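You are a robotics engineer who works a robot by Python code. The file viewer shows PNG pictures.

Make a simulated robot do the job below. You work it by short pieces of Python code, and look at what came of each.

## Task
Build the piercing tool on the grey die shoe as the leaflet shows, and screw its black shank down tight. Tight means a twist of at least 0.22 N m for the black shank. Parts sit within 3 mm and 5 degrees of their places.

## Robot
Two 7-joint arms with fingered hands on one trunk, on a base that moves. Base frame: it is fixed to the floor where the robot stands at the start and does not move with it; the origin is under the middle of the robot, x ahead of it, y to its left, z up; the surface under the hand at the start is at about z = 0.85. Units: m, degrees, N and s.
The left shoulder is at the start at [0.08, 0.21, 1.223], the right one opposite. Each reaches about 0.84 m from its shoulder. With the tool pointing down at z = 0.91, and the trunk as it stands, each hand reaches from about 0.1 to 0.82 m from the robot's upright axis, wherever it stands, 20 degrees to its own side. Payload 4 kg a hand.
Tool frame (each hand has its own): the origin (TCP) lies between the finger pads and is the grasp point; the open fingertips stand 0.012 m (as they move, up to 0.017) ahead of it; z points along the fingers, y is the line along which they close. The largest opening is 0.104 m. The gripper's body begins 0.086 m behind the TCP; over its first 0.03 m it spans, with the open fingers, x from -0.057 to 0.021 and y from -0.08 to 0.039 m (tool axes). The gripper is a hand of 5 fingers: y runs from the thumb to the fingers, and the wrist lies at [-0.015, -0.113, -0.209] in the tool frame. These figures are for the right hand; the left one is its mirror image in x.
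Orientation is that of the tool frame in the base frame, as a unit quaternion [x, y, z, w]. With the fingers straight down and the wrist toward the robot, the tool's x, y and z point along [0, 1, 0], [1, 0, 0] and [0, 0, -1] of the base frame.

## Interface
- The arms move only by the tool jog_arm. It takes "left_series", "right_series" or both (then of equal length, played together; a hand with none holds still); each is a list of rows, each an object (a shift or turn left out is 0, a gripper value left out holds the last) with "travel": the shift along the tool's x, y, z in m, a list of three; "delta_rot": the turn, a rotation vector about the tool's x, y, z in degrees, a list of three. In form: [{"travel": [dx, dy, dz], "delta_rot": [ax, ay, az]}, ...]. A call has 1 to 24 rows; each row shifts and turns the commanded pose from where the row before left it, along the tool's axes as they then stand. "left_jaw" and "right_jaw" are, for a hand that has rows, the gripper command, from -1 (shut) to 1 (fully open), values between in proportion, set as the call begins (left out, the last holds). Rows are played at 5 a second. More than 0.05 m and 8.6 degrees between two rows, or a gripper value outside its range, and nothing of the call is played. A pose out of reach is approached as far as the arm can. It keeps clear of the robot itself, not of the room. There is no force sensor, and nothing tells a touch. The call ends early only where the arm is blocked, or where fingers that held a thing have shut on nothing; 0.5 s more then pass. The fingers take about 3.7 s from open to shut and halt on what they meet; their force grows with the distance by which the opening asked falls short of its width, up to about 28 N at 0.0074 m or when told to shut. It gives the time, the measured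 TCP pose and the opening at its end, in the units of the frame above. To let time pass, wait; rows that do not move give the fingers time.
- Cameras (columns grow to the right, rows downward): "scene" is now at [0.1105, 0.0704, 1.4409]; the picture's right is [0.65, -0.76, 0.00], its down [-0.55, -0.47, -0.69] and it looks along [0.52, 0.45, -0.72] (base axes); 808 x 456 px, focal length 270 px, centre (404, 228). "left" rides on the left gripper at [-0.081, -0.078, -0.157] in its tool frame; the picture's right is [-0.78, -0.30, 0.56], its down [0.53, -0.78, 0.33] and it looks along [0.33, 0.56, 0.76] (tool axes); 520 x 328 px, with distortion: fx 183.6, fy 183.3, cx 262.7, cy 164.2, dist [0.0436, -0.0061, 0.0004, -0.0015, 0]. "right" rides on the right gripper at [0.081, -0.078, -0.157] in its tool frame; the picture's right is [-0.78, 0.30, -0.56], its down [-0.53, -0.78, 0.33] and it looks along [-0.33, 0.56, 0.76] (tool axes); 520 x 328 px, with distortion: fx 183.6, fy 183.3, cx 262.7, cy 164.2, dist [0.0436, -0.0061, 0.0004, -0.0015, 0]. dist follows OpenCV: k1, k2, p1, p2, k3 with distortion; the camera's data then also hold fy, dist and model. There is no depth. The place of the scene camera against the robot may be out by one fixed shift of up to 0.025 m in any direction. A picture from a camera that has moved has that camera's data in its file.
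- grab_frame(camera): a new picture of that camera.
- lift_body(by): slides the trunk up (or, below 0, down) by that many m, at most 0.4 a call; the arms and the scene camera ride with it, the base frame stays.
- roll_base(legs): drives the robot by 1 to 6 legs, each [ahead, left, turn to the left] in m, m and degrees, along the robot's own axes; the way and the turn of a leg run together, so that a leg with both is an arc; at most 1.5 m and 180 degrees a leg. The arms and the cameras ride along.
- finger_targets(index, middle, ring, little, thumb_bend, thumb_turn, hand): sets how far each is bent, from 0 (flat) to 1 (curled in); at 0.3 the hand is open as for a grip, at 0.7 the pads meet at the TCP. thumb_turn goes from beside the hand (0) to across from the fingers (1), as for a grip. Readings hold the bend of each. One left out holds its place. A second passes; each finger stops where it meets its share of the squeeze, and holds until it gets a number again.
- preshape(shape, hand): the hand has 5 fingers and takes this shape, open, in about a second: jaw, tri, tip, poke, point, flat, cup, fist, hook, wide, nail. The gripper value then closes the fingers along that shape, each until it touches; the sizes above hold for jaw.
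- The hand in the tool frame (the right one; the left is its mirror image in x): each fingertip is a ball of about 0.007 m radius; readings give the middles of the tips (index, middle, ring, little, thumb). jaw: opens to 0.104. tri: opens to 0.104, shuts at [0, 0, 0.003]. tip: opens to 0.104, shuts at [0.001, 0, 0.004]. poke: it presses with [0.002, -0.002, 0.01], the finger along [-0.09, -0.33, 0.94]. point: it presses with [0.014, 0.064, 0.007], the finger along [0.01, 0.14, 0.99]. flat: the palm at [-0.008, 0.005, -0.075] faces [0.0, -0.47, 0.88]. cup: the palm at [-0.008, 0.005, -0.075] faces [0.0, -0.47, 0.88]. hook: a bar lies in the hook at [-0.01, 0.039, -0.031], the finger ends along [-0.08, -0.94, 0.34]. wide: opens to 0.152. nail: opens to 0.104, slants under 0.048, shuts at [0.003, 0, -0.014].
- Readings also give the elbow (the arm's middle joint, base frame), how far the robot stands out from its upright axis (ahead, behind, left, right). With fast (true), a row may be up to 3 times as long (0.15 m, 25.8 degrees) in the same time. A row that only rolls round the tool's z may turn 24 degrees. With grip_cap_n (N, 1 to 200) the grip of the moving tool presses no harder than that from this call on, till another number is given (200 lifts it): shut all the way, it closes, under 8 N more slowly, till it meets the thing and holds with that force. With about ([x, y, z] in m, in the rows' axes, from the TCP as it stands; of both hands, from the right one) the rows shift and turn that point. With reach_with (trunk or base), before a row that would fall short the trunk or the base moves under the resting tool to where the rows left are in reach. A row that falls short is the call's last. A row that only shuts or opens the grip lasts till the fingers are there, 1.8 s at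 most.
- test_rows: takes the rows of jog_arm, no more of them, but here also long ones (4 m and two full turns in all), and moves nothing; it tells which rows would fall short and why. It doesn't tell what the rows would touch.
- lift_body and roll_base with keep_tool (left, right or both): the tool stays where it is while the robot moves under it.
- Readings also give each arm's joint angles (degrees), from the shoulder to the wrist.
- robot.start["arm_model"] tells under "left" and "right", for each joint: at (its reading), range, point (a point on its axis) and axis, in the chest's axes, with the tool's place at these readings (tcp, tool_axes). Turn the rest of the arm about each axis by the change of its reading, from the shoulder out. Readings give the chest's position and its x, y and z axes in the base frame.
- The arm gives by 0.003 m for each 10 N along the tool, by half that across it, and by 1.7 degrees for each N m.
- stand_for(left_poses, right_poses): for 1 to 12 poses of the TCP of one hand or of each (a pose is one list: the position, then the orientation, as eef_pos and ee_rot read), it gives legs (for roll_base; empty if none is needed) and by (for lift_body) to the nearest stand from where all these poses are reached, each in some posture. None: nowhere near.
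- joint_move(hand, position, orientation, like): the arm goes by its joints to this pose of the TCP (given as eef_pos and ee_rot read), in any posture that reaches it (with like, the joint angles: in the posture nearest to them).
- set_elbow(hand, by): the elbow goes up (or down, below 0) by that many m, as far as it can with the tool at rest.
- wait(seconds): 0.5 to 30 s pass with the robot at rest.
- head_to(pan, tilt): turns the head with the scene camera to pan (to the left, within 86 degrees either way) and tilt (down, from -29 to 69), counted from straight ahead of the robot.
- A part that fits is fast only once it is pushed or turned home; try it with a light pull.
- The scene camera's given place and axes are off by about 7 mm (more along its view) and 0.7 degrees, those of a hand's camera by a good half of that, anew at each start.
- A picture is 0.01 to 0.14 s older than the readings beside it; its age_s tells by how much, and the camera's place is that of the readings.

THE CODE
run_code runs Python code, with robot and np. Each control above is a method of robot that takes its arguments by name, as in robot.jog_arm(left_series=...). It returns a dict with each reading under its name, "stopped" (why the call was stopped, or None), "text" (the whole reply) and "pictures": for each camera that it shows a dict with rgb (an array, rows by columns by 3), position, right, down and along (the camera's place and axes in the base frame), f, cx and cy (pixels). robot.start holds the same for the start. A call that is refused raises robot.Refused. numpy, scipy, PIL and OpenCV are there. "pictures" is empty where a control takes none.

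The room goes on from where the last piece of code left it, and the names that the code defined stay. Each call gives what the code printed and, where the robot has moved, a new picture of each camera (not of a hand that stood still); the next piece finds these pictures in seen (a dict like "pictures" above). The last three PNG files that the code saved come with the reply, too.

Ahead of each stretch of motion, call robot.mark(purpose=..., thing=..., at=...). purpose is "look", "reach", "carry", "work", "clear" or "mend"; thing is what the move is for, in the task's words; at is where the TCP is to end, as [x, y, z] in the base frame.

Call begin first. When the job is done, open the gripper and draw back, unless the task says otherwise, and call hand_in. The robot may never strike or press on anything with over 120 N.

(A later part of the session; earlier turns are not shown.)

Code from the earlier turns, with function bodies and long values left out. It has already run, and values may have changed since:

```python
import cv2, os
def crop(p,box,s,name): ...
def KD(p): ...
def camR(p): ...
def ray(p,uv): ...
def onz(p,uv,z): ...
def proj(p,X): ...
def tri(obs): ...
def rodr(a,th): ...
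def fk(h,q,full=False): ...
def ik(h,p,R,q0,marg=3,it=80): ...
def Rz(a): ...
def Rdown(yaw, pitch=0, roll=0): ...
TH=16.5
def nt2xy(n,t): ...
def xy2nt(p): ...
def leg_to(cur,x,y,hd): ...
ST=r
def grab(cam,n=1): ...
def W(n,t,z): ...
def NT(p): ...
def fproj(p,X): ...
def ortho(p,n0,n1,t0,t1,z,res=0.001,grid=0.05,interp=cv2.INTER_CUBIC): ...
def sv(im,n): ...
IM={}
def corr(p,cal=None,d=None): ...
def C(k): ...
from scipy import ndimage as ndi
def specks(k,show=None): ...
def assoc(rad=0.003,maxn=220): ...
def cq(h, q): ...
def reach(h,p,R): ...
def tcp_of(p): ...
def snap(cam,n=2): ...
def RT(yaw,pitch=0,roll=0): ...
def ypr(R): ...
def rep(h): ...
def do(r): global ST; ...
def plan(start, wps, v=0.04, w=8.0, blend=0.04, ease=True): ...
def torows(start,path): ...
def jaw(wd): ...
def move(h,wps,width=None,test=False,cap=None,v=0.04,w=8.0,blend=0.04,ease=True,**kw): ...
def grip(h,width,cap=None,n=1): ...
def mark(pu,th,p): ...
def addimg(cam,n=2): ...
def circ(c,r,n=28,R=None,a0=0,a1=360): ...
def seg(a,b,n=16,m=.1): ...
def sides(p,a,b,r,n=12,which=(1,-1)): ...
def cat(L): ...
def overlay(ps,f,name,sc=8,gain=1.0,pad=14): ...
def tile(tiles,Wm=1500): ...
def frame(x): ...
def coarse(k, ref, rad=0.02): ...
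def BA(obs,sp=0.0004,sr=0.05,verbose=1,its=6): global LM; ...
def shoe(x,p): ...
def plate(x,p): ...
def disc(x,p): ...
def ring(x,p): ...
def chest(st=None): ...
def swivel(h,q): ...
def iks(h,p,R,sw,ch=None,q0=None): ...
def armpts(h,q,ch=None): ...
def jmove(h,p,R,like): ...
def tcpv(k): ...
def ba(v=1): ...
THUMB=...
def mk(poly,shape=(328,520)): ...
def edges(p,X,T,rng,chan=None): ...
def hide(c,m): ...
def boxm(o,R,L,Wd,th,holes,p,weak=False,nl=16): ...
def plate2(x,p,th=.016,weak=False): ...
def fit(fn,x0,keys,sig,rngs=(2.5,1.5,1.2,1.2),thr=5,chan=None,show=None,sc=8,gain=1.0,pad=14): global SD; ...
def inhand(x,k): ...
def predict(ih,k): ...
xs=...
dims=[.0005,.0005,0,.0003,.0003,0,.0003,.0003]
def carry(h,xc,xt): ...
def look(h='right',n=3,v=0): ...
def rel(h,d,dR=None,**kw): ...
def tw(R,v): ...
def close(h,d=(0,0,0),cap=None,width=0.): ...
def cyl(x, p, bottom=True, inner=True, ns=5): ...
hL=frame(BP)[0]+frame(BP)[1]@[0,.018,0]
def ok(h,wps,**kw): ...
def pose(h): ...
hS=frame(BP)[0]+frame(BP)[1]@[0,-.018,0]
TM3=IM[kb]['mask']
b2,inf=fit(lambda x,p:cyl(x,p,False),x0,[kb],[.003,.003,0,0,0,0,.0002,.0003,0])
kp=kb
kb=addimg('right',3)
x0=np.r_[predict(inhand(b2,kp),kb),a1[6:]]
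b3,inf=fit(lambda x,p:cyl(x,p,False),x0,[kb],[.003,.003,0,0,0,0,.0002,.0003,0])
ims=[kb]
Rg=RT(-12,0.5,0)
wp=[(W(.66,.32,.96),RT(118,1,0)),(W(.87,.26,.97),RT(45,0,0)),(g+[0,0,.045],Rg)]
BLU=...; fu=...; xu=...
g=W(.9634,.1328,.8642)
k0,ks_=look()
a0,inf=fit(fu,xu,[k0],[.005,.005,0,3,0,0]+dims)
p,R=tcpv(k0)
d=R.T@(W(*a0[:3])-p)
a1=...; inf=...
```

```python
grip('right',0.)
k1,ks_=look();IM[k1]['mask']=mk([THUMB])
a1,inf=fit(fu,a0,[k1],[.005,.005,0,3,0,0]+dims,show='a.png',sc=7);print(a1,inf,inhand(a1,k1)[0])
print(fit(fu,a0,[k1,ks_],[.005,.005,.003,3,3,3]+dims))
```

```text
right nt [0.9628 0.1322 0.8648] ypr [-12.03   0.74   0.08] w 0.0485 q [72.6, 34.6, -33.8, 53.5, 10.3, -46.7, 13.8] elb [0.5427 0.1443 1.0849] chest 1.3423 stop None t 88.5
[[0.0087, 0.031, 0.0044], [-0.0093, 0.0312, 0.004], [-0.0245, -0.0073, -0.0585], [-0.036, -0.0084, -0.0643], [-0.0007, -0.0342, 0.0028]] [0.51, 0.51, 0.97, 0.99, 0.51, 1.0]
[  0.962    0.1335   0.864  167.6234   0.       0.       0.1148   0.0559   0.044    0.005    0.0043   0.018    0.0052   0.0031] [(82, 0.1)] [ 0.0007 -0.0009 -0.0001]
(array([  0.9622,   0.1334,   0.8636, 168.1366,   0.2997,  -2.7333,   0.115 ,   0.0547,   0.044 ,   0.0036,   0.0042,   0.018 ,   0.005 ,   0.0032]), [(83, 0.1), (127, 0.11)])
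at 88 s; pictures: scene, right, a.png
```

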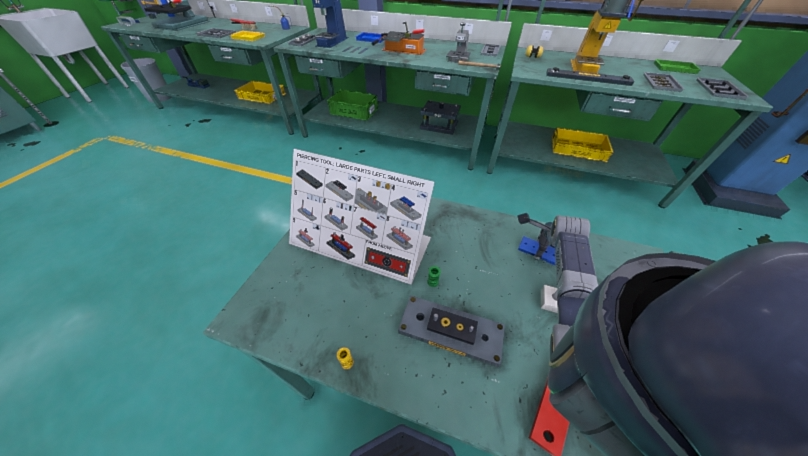

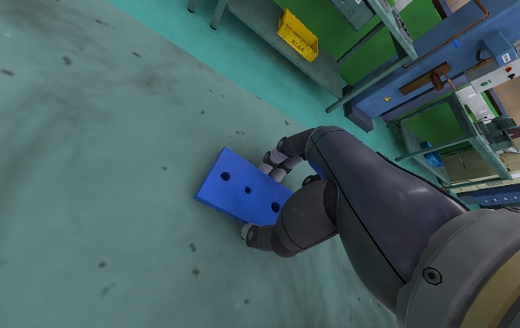

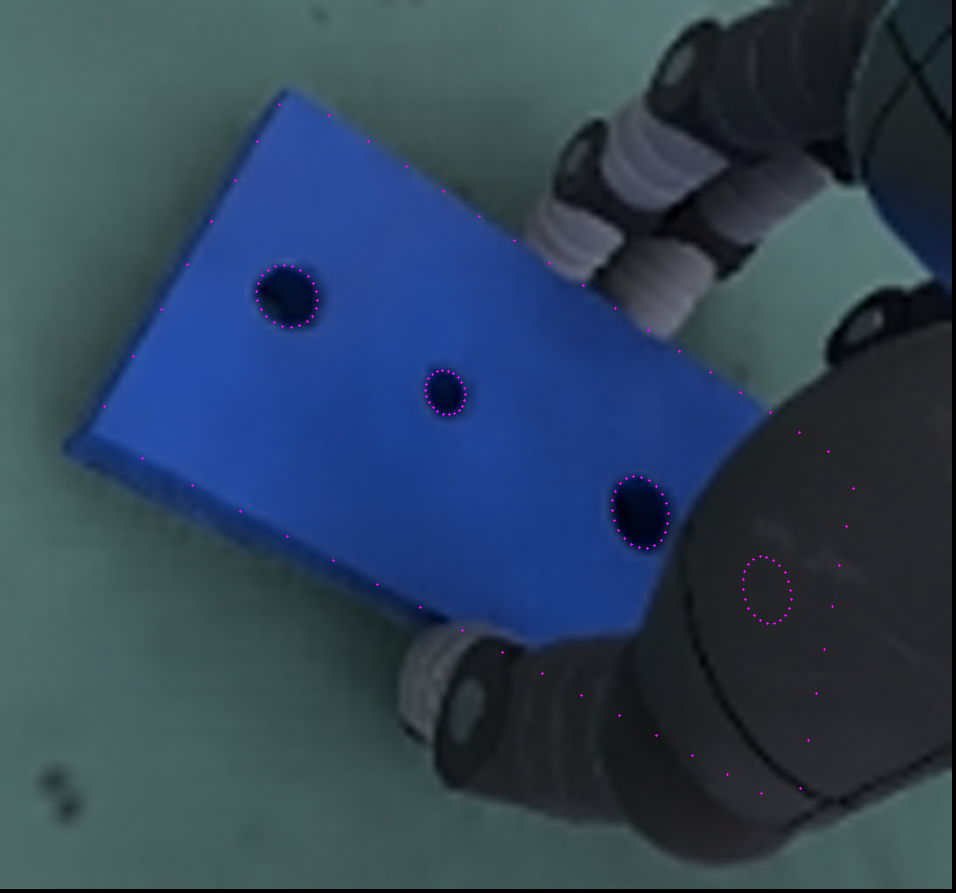

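```python
def close(h,d=(0,0,0),cap=None,width=0.):
    if np.linalg.norm(d)>.0012: do(robot.jog_arm(**{h+'_series':[{'travel':[float(v) for v in d]}]}))
    grip(h,width,cap)
KG=k1;ihB=inhand(a1,k1)
mark('carry','blue stripper plate',W(.6197,.3435,.9045))
p,R=pose('right')
def tcp_for(ih,x):
    o,R=frame(x);Rt=R@ih[1].T;return o-Rt@ih[0],Rt
pe=tcp_for(ihB,[.6198,.3435,.933,.25,0,0]);print(NT(pe[0]),ypr(pe[1]))
wp=[(p+[0,0,.05],R),(W(.93,.24,.96),RT(12)),(W(.78,.31,.97),RT(100)),(pe[0]+W(.015,0,.014),RT(174,.5)),pe]
if ok('right',wp,w=8.4,v=.035):
    move('right',wp[:2],w=8.4,v=.035)
    if ST['right_grip_width']>.04:
        move('right',wp[2:],w=8.4,v=.035,blend=.08)
    kb,kc=look(v=2);IM[kb]['mask']=mk([THUMB])
    x0=np.r_[predict(ihB,kb),BLU];print('pred',x0[:6])
    a,inf=fit(fu,x0,[kb],[.005,.005,.003,3,3,3]+dims);print('hand',a[:8],inf)
    overlay([kb,kc],lambda p:plate(a,p)[0],'a.png',sc=8,gain=1.3,pad=8)
    print(fproj(C(kc),plate(a,None)[0]).min(0))
```

```text
[0.6188 0.3442 0.9329] [-179.3748    0.7919    0.103 ]
right nt [0.9306 0.2397 0.9601] ypr [12.14 -0.21  0.04] w 0.0456 q [72.9, 33.3, -38.8, 76.8, 22.4, -66.2, -2.6] elb [0.5377 0.142  1.0849] chest 1.3431 stop None t 90.5
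right nt [0.6179 0.344  0.9318] ypr [-179.33    1.17    0.32] w 0.0455 q [75.0, 52.7, -97.5, 88.6, 86.0, -101.5, -116.8] elb [0.6095 0.0895 1.1631] chest 1.3429 stop None t 95.9
scene [ 5.6 10.6  4.7] [ 0.21  0.17 -0.34] sd [0.6 6.2 6.7] [0.02 0.03 0.03]
left [-1.3  0.7 -2. ] [-0.55 -0.14 -0.07] sd [0.5 0.4 0.4] [0.05 0.06 0.05]
right [-0.4  0.3  4. ] [-0.28  0.    0.06] sd [0.1 0.1 0.1] [0.02 0.02 0.02]
shift [-0.0004  0.0001 -0.0069] zt 0.8505 0.0
r60 (25, 0.1) [0.1 0.6 0.1] [ 0.04 -0.05 -0.04]
s61 (126, 0.1) [-0.1  0.  -0.1] [ 0.   -0.01 -0.  ]
pred [ 0.6184  0.3445  0.9321  0.2192 -0.1854  0.3804]
hand [ 0.6186  0.3439  0.9305 -0.1117 -0.342   2.703   0.1187  0.055 ] [(82, 0.1)]
[427.6024 301.4521]
at 96 s; pictures: scene, right, a.png
```

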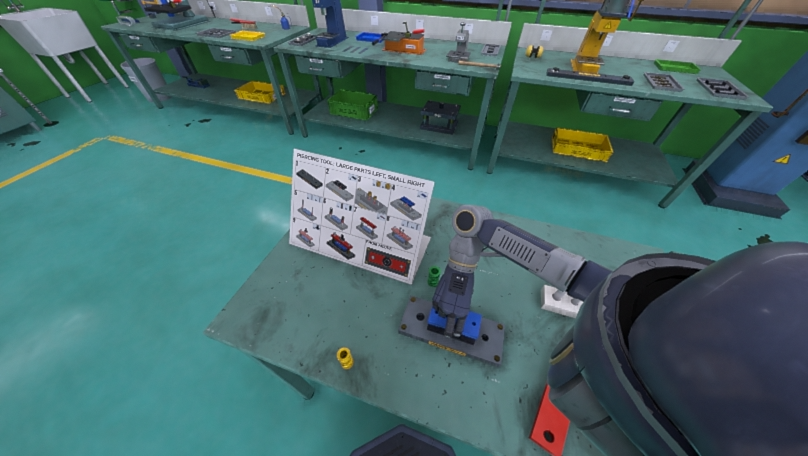

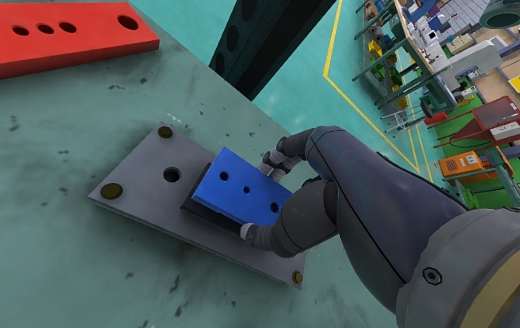

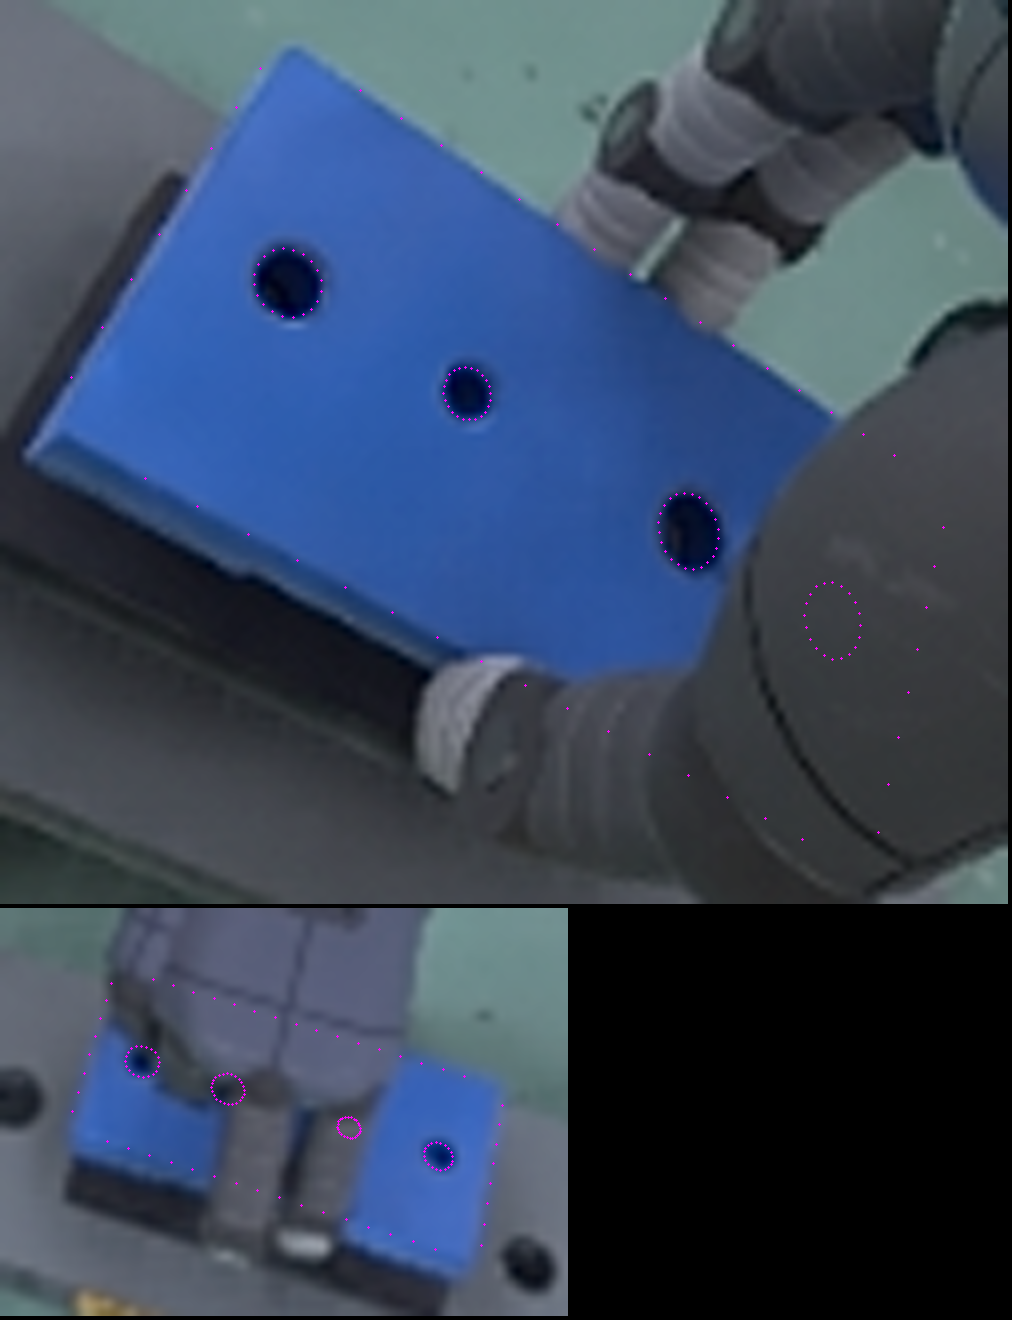

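```python
def blob(p,uv,r,dark=True):
    x,y=np.round(uv).astype(int);im=p['rgb'][y-r:y+r+1,x-r:x+r+1].astype(float)@[.3,.59,.11]
    im=cv2.resize(im,None,fx=4,fy=4,interpolation=cv2.INTER_CUBIC);bg=np.median(np.r_[im[0],im[-1],im[:,0],im[:,-1]]);mn=im[4*r-6:4*r+10,4*r-6:4*r+10].min()
    m=im<(bg*.55+mn*.45);lab,_=ndi.label(m);m=ndi.binary_fill_holes(lab==lab[4*r+2,4*r+2]);cy,cx=ndi.center_of_mass(m)
    return np.array([x-r+(cx+.5)/4-.5,y-r+(cy+.5)/4-.5])
def bluem(x,p):
    o,R=frame(x);L,Wd,d,rd1,rd2,e,r1,r2=x[6:14];f=lambda a,b,c=0:o+R@[a,b,c]
    X,T=boxm(o,R,L,Wd,.0135,[(d,rd1),(-d,rd2),(e,r1),(-e,r2)],p,False)
    l=(X-o)@R;m=(l[:,2]<-.01)&(np.abs(l[:,1])<.031);X=X+m[:,None]*R[:,2]*.0033
    return X,T
def smask(k,x):
    c=fproj(C(k),W(*x[:3]));return mk([c+np.array([(-24,-30),(15,-30),(13,-6),(10,2),(8,22),(-12,22),(-11,2),(-16,0),(-19,-8),(-25,-11)])],(456,808))
IM[kc]['mask']=smask(kc,x0)
for k,x in((KG,a1),(kb,x0)):
    o,R=frame(x);print(k,[blob(IM[k],fproj(C(k),o+R@[0,y,0]),8) for y in(-.044,-.018,.018)])
a,inf=fit(bluem,a1,[KG],[.005,.005,.003,3,3,3]+dims);print('table',a[:8],inf)
a,inf=fit(bluem,x0,[kb],[.005,.005,.003,3,3,3]+dims);print('hand',a[:8],inf)
a,inf=fit(bluem,x0,[kb,kc],[.005,.005,.003,3,3,3]+dims,show='a.png',sc=8,pad=8);print('both',a[:8],inf)
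for k in(kb,kc): print(k,fit(shoe,xs,[k],[.005,.005,0,3,0,0]+[0]*5)[0][:4])
```

```text
r58 [array([224.8423, 176.0089]), array([247.1806, 189.6806]), array([275.1686, 206.9375])]
r60 [array([223.559 , 175.8195]), array([246.0118, 189.433 ]), array([273.9829, 207.1093])]
table [  0.9623   0.1331   0.863  167.5431  -0.5164  -1.64     0.1115   0.0557] [(83, 0.1)]
hand [ 0.6186  0.344   0.9304 -0.2876  0.0237  1.3449  0.1157  0.0562] [(84, 0.09)]
both [ 0.6188  0.3438  0.9309  0.0305 -0.5507  1.3118  0.1156  0.056 ] [(84, 0.1), (56, 0.09)]
r60 [0.6198 0.3435 0.8754 0.1558]
s61 [0.6199 0.3437 0.8754 0.3762]
at 96 s; pictures: a.png
```

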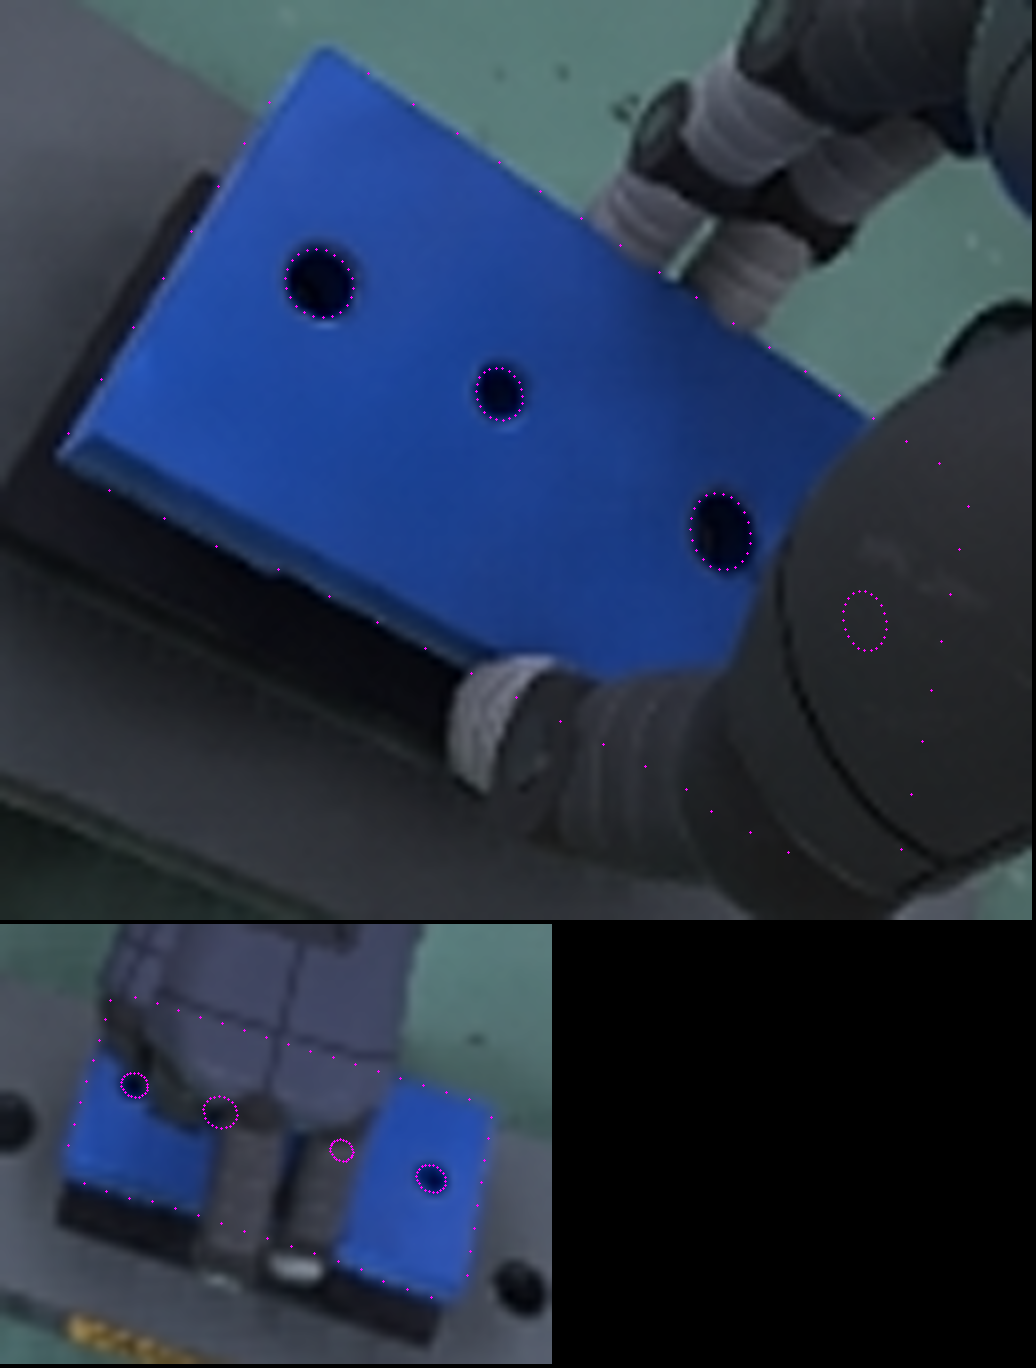

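```python
xc=np.array([.6188,.3438,.9309,0,-.4,.8]);xt=np.array([.6198,.3435,.9232,.25,0,0])
move('right',[carry('right',xc,xt)],v=.003)
kb,kc=look();IM[kb]['mask']=mk([THUMB]);IM[kc]['mask']=smask(kc,xt)
a,inf=fit(bluem,np.r_[xt,BLU],[kb,kc],[.005,.005,.003,3,3,3]+dims,show='a.png',sc=6,pad=8);print('both',a[:8],inf)
for k in(kb,kc): print(k,fit(shoe,xs,[k],[.005,.005,0,3,0,0]+[0]*5)[0][:4])
```

```text
right nt [0.6187 0.344  0.924 ] ypr [-179.51   -0.11   -0.1 ] w 0.0456 q [75.8, 52.2, -98.3, 88.7, 84.4, -100.3, -117.6] elb [0.6066 0.0869 1.163 ] chest 1.3429 stop None t 97.4
both [ 0.6205  0.343   0.9236  0.3642 -0.0609  0.0887  0.1158  0.056 ] [(83, 0.09), (54, 0.16)]
r62 [0.6197 0.3433 0.8754 0.115 ]
s63 [0.6199 0.3437 0.8754 0.4067]
at 97 s; pictures: scene, right, a.png
```

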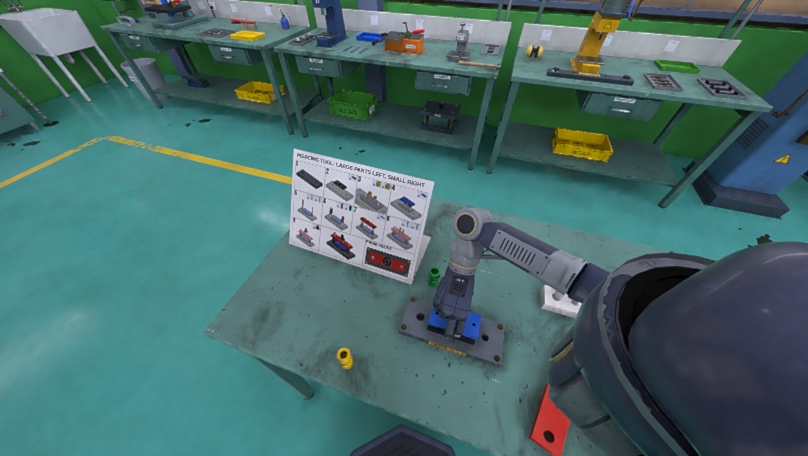

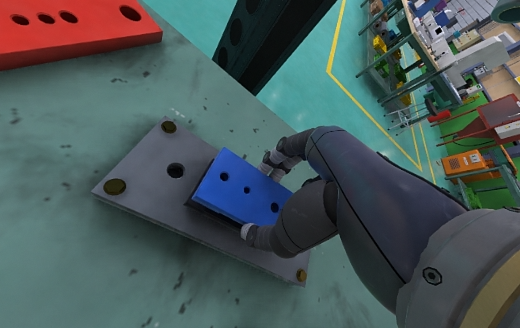

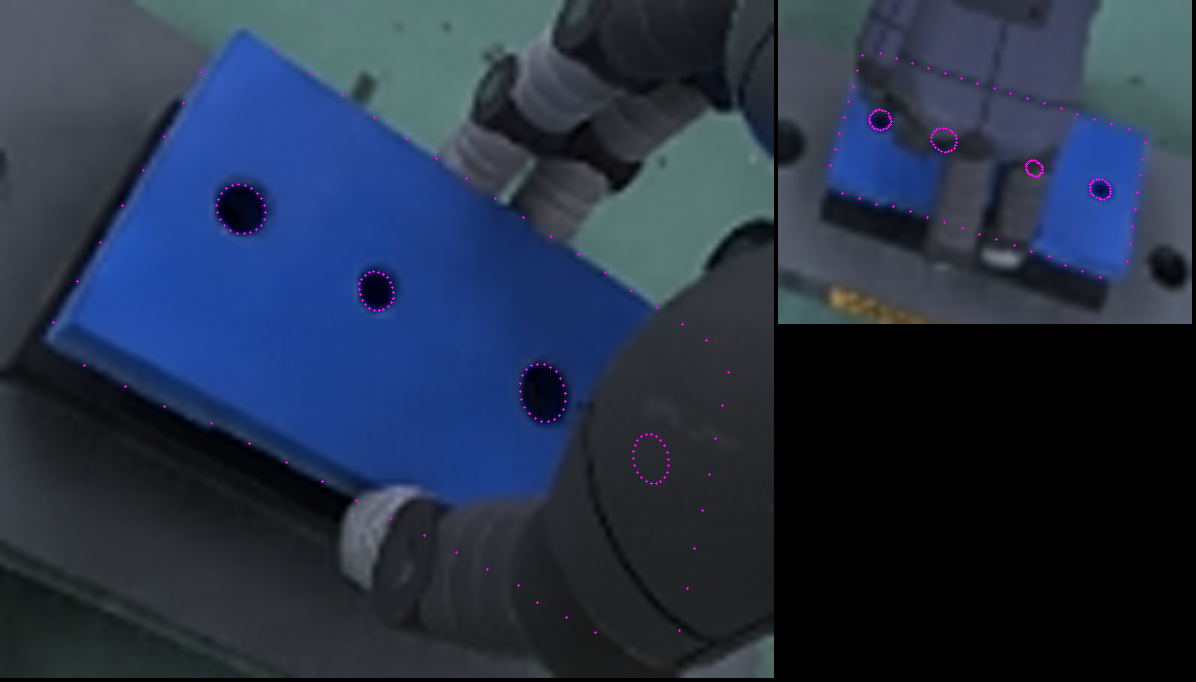

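```python
xc=np.array([.6205,.343,.9236,.36,0,0]);xt=np.array([.6198,.3435,.9228,.25,0,0])
p,R=carry('right',xc,xt)
move('right',[(p,R),(p-[0,0,.006],R)],v=.0016,blend=.0003,ease=False)
xt[2]-=.006
kb,kc=look();IM[kb]['mask']=mk([THUMB]);IM[kc]['mask']=smask(kc,xt)
a,inf=fit(bluem,np.r_[xt,BLU],[kb,kc],[.005,.005,.003,3,3,3]+dims,show='a.png',sc=6,pad=8);print('both',a[:8],inf,xt)
if abs(a[2]-xt[2])<.0015 and np.abs(a[4:6]).max()<1.8:
    rel('right',[0,0,.9040-a[2]],v=.003)
    xt[2]=.9045
    kb,kc=look();IM[kb]['mask']=mk([THUMB]);IM[kc]['mask']=smask(kc,xt)
    a,inf=fit(bluem,np.r_[xt,BLU],[kb,kc],[.005,.005,.003,3,3,3]+dims,show='b.png',sc=6,pad=8);print('both',a[:8],inf)
```

```text
right nt [0.6188 0.3444 0.9182] ypr [-179.44    0.     -0.08] w 0.0453 q [75.5, 51.6, -98.7, 87.8, 83.8, -99.7, -118.2] elb [0.6061 0.0889 1.1602] chest 1.3429 stop None t 98.7
both [ 0.62    0.3437  0.9175  0.4561 -0.5093 -0.2808  0.1158  0.0562] [(83, 0.1), (55, 0.19)] [0.6198 0.3435 0.9168 0.25   0.     0.    ]
right nt [0.6187 0.3443 0.9054] ypr [-179.45   -0.12   -0.08] w 0.0454 q [75.3, 50.6, -99.5, 85.9, 82.7, -98.5, -119.6] elb [0.6019 0.0879 1.1579] chest 1.3425 stop None t 100.1
both [ 0.6196  0.3436  0.9048  0.3258 -0.1004 -0.4677  0.1155  0.0561] [(77, 0.1), (56, 0.2)]
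at 100 s; pictures: scene, right, a.png, b.png
```

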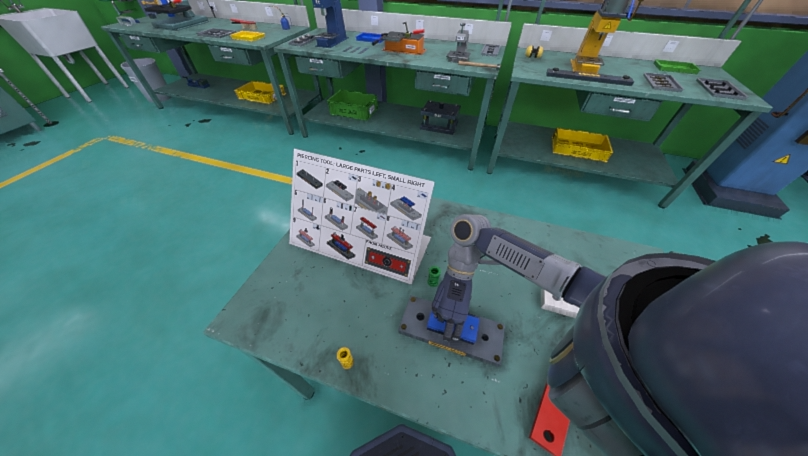

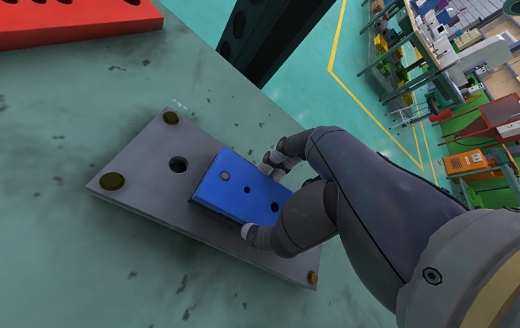

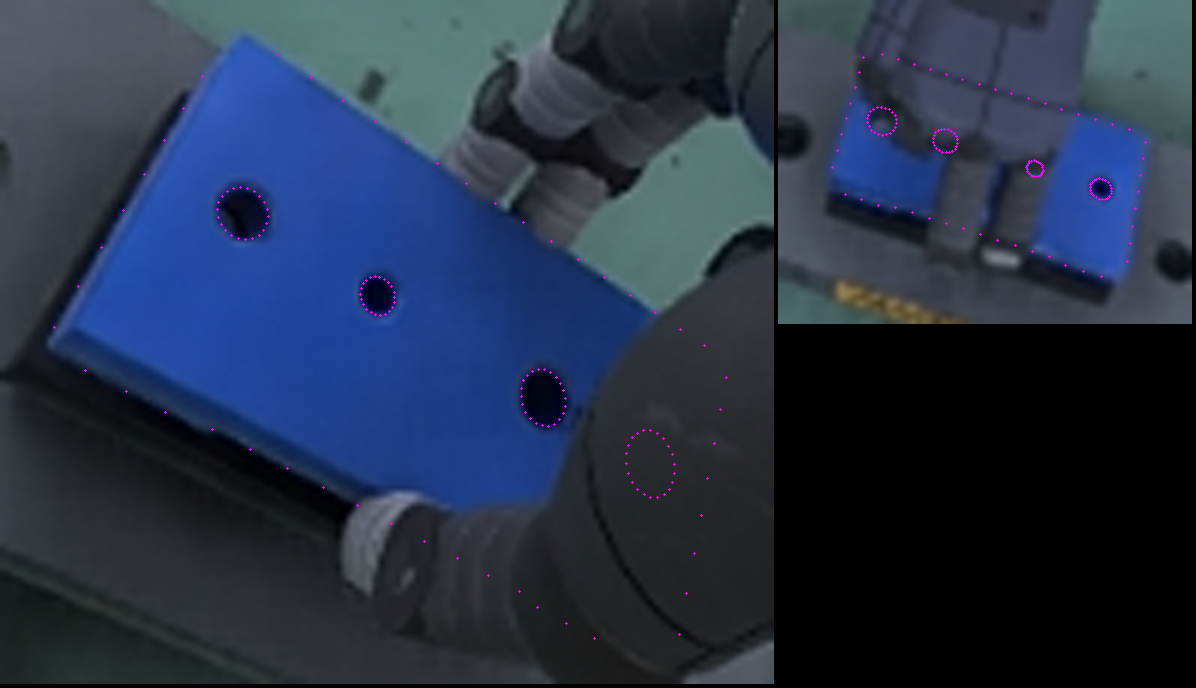

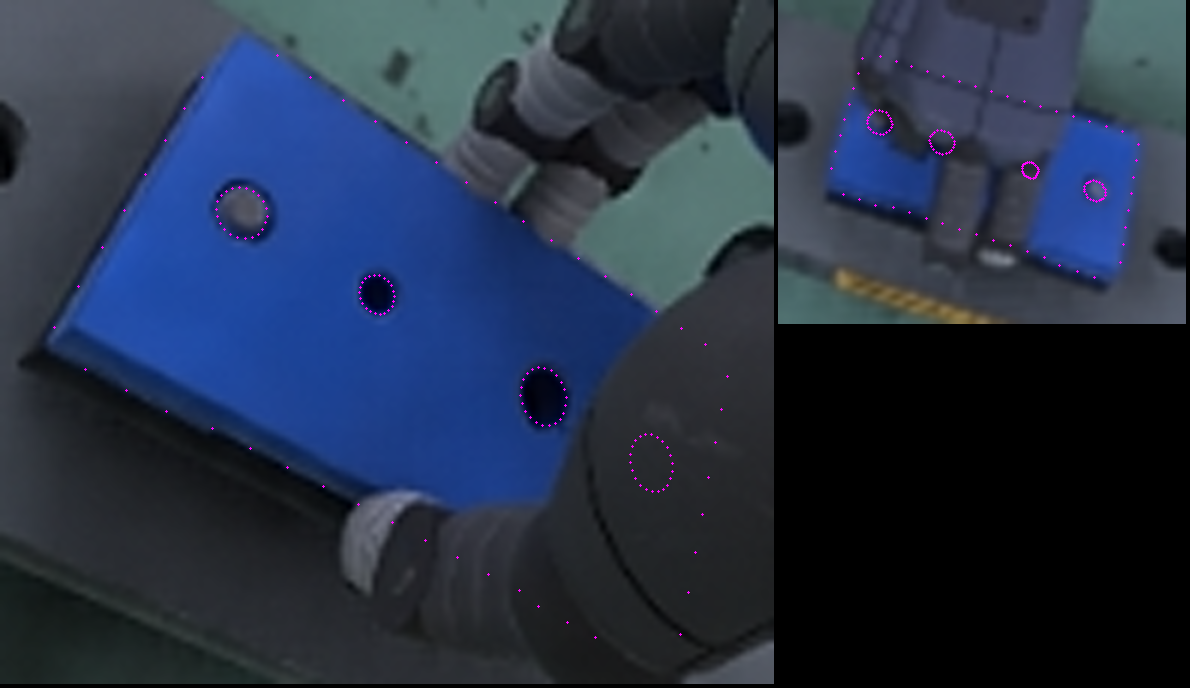

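```python
mark('clear','blue stripper plate',W(.62,.344,.96))
grip('right',.07)
p,R=pose('right')
wp=[(p+[0,0,.05],R),(W(.70,.40,1.04),RT(75))]
if ok('right',wp,w=8.4):
    move('right',wp[:1],w=8.4,v=.025)
    mark('reach','large guide post',W(.787,.096,.965))
    move('right',[(W(.67,.36,1.04),RT(80))],w=8.4,width=.04)
    x,y=nt2xy(.20,.30)
    do(robot.roll_base(legs=[leg_to(ST['robot x, y, heading'],x,y,TH+7)]));rep('right');rep('left');print(ST['robot x, y, heading'])
    do(robot.head_to(pan=-6,tilt=46))
    k,ks_=look(v=2)
    xu2,inf=fit(bluem,np.r_[xt,BLU],[ks_],[.005,.005,0,3,0,0]+dims);print(xu2[:8],inf)
    crop(IM[ks_],(280,170,660,400),4,'a.png')
```

```text
right nt [0.6199 0.3444 0.9056] ypr [-179.4    -0.23   -0.11] w 0.0714 q [75.3, 50.6, -99.5, 85.8, 82.6, -98.5, -119.7] elb [0.6019 0.0879 1.1579] chest 1.3425 stop None t 101.6
[[0.009, 0.0428, 0.0044], [-0.009, 0.0419, 0.0033], [-0.0245, -0.0061, -0.0569], [-0.0373, -0.0077, -0.0627], [0.0001, -0.0436, 0.003]] [0.43, 0.43, 0.96, 0.97, 0.43, 0.99]
right nt [0.6208 0.3436 0.9548] ypr [-179.41   -0.28   -0.02] w 0.0714 q [75.4, 57.7, -98.3, 92.4, 90.4, -100.1, -114.4] elb [0.6189 0.0817 1.1856] chest 1.342 stop None t 102.5
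right nt [0.6677 0.3604 1.0396] ypr [80.19 -0.06  0.37] w 0.0383 q [106.3, 58.8, -96.9, 119.3, 75.3, -65.8, -26.0] elb [ 0.5148 -0.0066  1.1895] chest 1.3427 stop None t 105.4
right nt [0.59   0.0533 1.0388] ypr [43.25  0.06  0.37] w 0.0383 q [106.4, 58.7, -96.9, 119.2, 75.4, -65.8, -26.3] elb [ 0.245  -0.1478  1.1898] chest 1.3436 stop None t 107.7
left nt [0.5065 0.7714 1.2205] ypr [ 6.86 -0.19 -0.08] w 0.1036 q [-84.8, -66.5, 132.4, 112.5, 77.0, -99.5, 2.5] elb [0.1863 0.7791 1.2105] chest 1.3436 stop None t 107.7
[0.1076, 0.3441, 23.2]
scene [5.7 8.8 2.9] [ 0.2   0.17 -0.35] sd [0.6 5.7 6.2] [0.02 0.02 0.02]
left [-1.2  0.6 -1.9] [-0.55 -0.13 -0.07] sd [0.5 0.4 0.4] [0.05 0.06 0.05]
right [-0.4  0.4  4.1] [-0.28 -0.    0.05] sd [0.1 0.1 0.1] [0.02 0.02 0.02]
shift [-0.0003  0.     -0.0097] zt 0.8505 0.0
r68 (140, 0.16) [-0.  -0.7  0.5] [-0.02 -0.02  0.03]
s69 (206, 0.13) [-0.1 -0.7  0.3] [-0.02  0.03 -0.01]
[ 0.6207  0.3438  0.9045 -0.2745  0.      0.      0.1165  0.056 ] [(130, 0.12)]
at 109 s; pictures: scene, right, left, a.png
```

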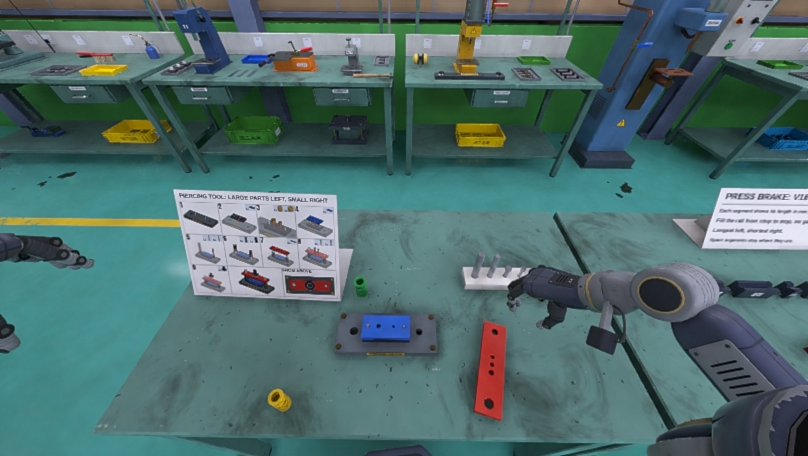

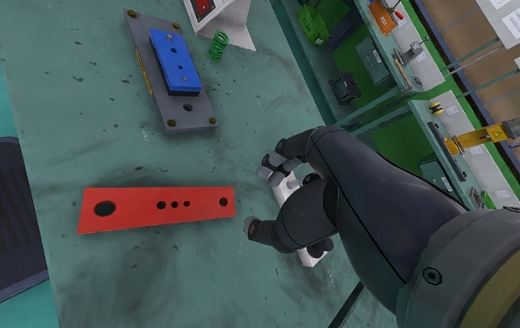

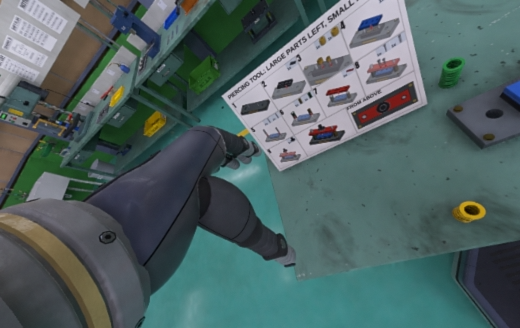

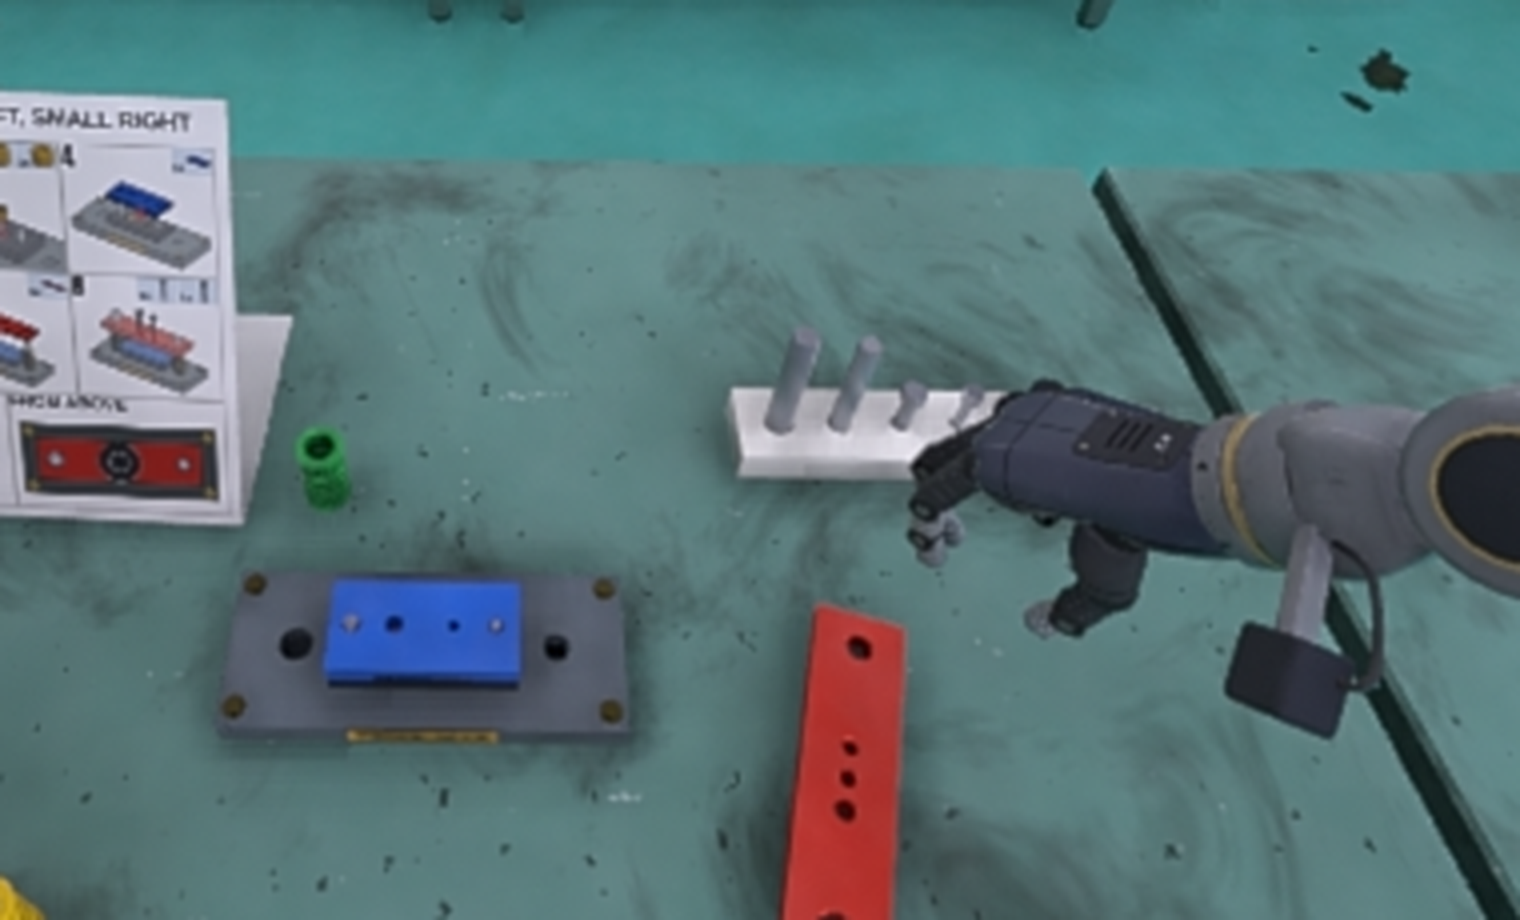

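```python
kl=addimg('left')
Rg=RT(20,1.5,0)
move('right',[(W(.787,.096,1.015),Rg)],w=8.4,width=.042)
k,ks_=look(v=3)
def post(x,p,top=True,f0=.1,f1=.9,ns=16,bottom=False):
    o,R=frame(x);r,h=x[6:8];L=[sides(p,o-R[:,2]*h*f0,o-R[:,2]*h*f1,r,ns)]
    if top:
        c=circ(o,r,32,R);L.append(hide(c,((c[0]-o)*(p['position']-c[0])).sum(1)>0) if top==2 else c)
    if bottom:
        b=o-R[:,2]*h;c=circ(b,r,32,R);L.append(hide(c,((c[0]-b)*(p['position']-c[0])).sum(1)<0))
    return cat(L)
xpl,inf=fit(post,[.787,.096,.980,0,0,0,.01,.095],['r0','l0','s1','s69',k],[.004,.004,.004,0,2,2,.001,0],show='a.png',sc=6);print(xpl,inf)
xps,inf=fit(post,[.7895,.051,.971,0,0,1,.008,.086],['r0','l0','s1','s69'],[.004,.004,.004,0,2,2,.001,0],show='b.png',sc=6);print(xps,inf)
xr,inf=fit(lambda x,p:boxm(*frame(x),x[6],x[7],x[2]-.8505,[],p,2),[.787,.002,.882,0,0,0,.245,.06],['r0','l0','s2'],[.01,.01,.01,2,0,0,.01,.005],rngs=(4,3,2,1.2),show='c.png',sc=5);print('rack',xr,inf)
def redm(x,p,weak=2):
    o,R=frame(x);L,Wd,r1,r2,r3,r4,r5=x[6:13]
    return boxm(o,R,L,Wd,.018,[(.082,r1),(-.082,r2),(.018,r3),(0,r4),(-.018,r5)],p,weak,24)
xred,inf=fit(redm,[.5484,.091,.8685,73.7,0,0,.21,.056,.0108,.009,.006,.005,.005],['r0','l0','s69','r68','r60'],[.004,.004,.004,2,0,0,.004,.003]+[.001]*5);print('red',xred,inf)
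print('yellow',fit(ring,[.4645,.559,.911,.0145,.009],['r3','l0','l1','s1',kl],[.003]*3+[.002]*2))
print('green',fit(ring,[.743,.4235,.911,.0165,.011],['r5','r1','l1','s1',kl],[.003]*3+[.002]*2))
```

```text
right nt [0.7863 0.0936 1.0149] ypr [19.86  1.56 -0.06] w 0.0402 q [63.8, 56.2, -81.8, 90.5, 49.5, -59.0, 10.3] elb [ 0.429  -0.1172  1.1739] chest 1.3413 stop None t 111.4
scene [5.8 8.4 2.2] [ 0.2   0.16 -0.35] sd [0.5 5.4 5.9] [0.02 0.02 0.02]
left [-1.1  0.6 -1.7] [-0.54 -0.15 -0.05] sd [0.4 0.4 0.4] [0.04 0.05 0.04]
right [-0.4  0.4  4.1] [-0.28 -0.    0.05] sd [0.1 0.1 0.1] [0.02 0.02 0.02]
shift [-0.0002 -0.     -0.0103] zt 0.8505 0.0
l70 (76, 0.15) [ 0.4  0.3 -0.6] [ 0.04 -0.   -0.03]
r71 (113, 0.17) [ 0.1  0.5 -1.2] [-0.02 -0.    0.02]
s72 (238, 0.13) [-0.  -0.7  0.3] [-0.01  0.03 -0.01]
[0.7908 0.0937 0.9789 0.     1.417  1.0962 0.0093 0.095 ] [(62, 0.26), (63, 0.2), (63, 0.3), (62, 0.2), (59, 0.27)]
[0.7933 0.0483 0.9693 0.     1.2934 2.1237 0.0076 0.086 ] [(59, 0.2), (58, 0.3), (56, 0.33), (62, 0.23)]
rack [ 0.7916 -0.0003  0.8778  0.3698  0.      0.      0.2498  0.0607] [(41, 0.1), (44, 0.1), (42, 0.19)]
red [ 0.5484  0.0912  0.8676 73.5342  0.      0.      0.208   0.0564  0.0102  0.0079  0.0061  0.0049  0.0046] [(174, 0.11), (174, 0.11), (174, 0.2), (174, 0.1), (123, 0.21)]
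yellow (array([0.4652, 0.5588, 0.9099, 0.0146, 0.0085]), [(48, 0.19), (46, 0.19), (34, 0.1), (47, 0.1), (47, 0.1)])
green (array([0.743 , 0.4231, 0.9098, 0.0163, 0.0108]), [(47, 0.19), (47, 0.2), (46, 0.12), (41, 0.1), (43, 0.2)])
at 111 s; pictures: scene, right, a.png, b.png, c.png
```

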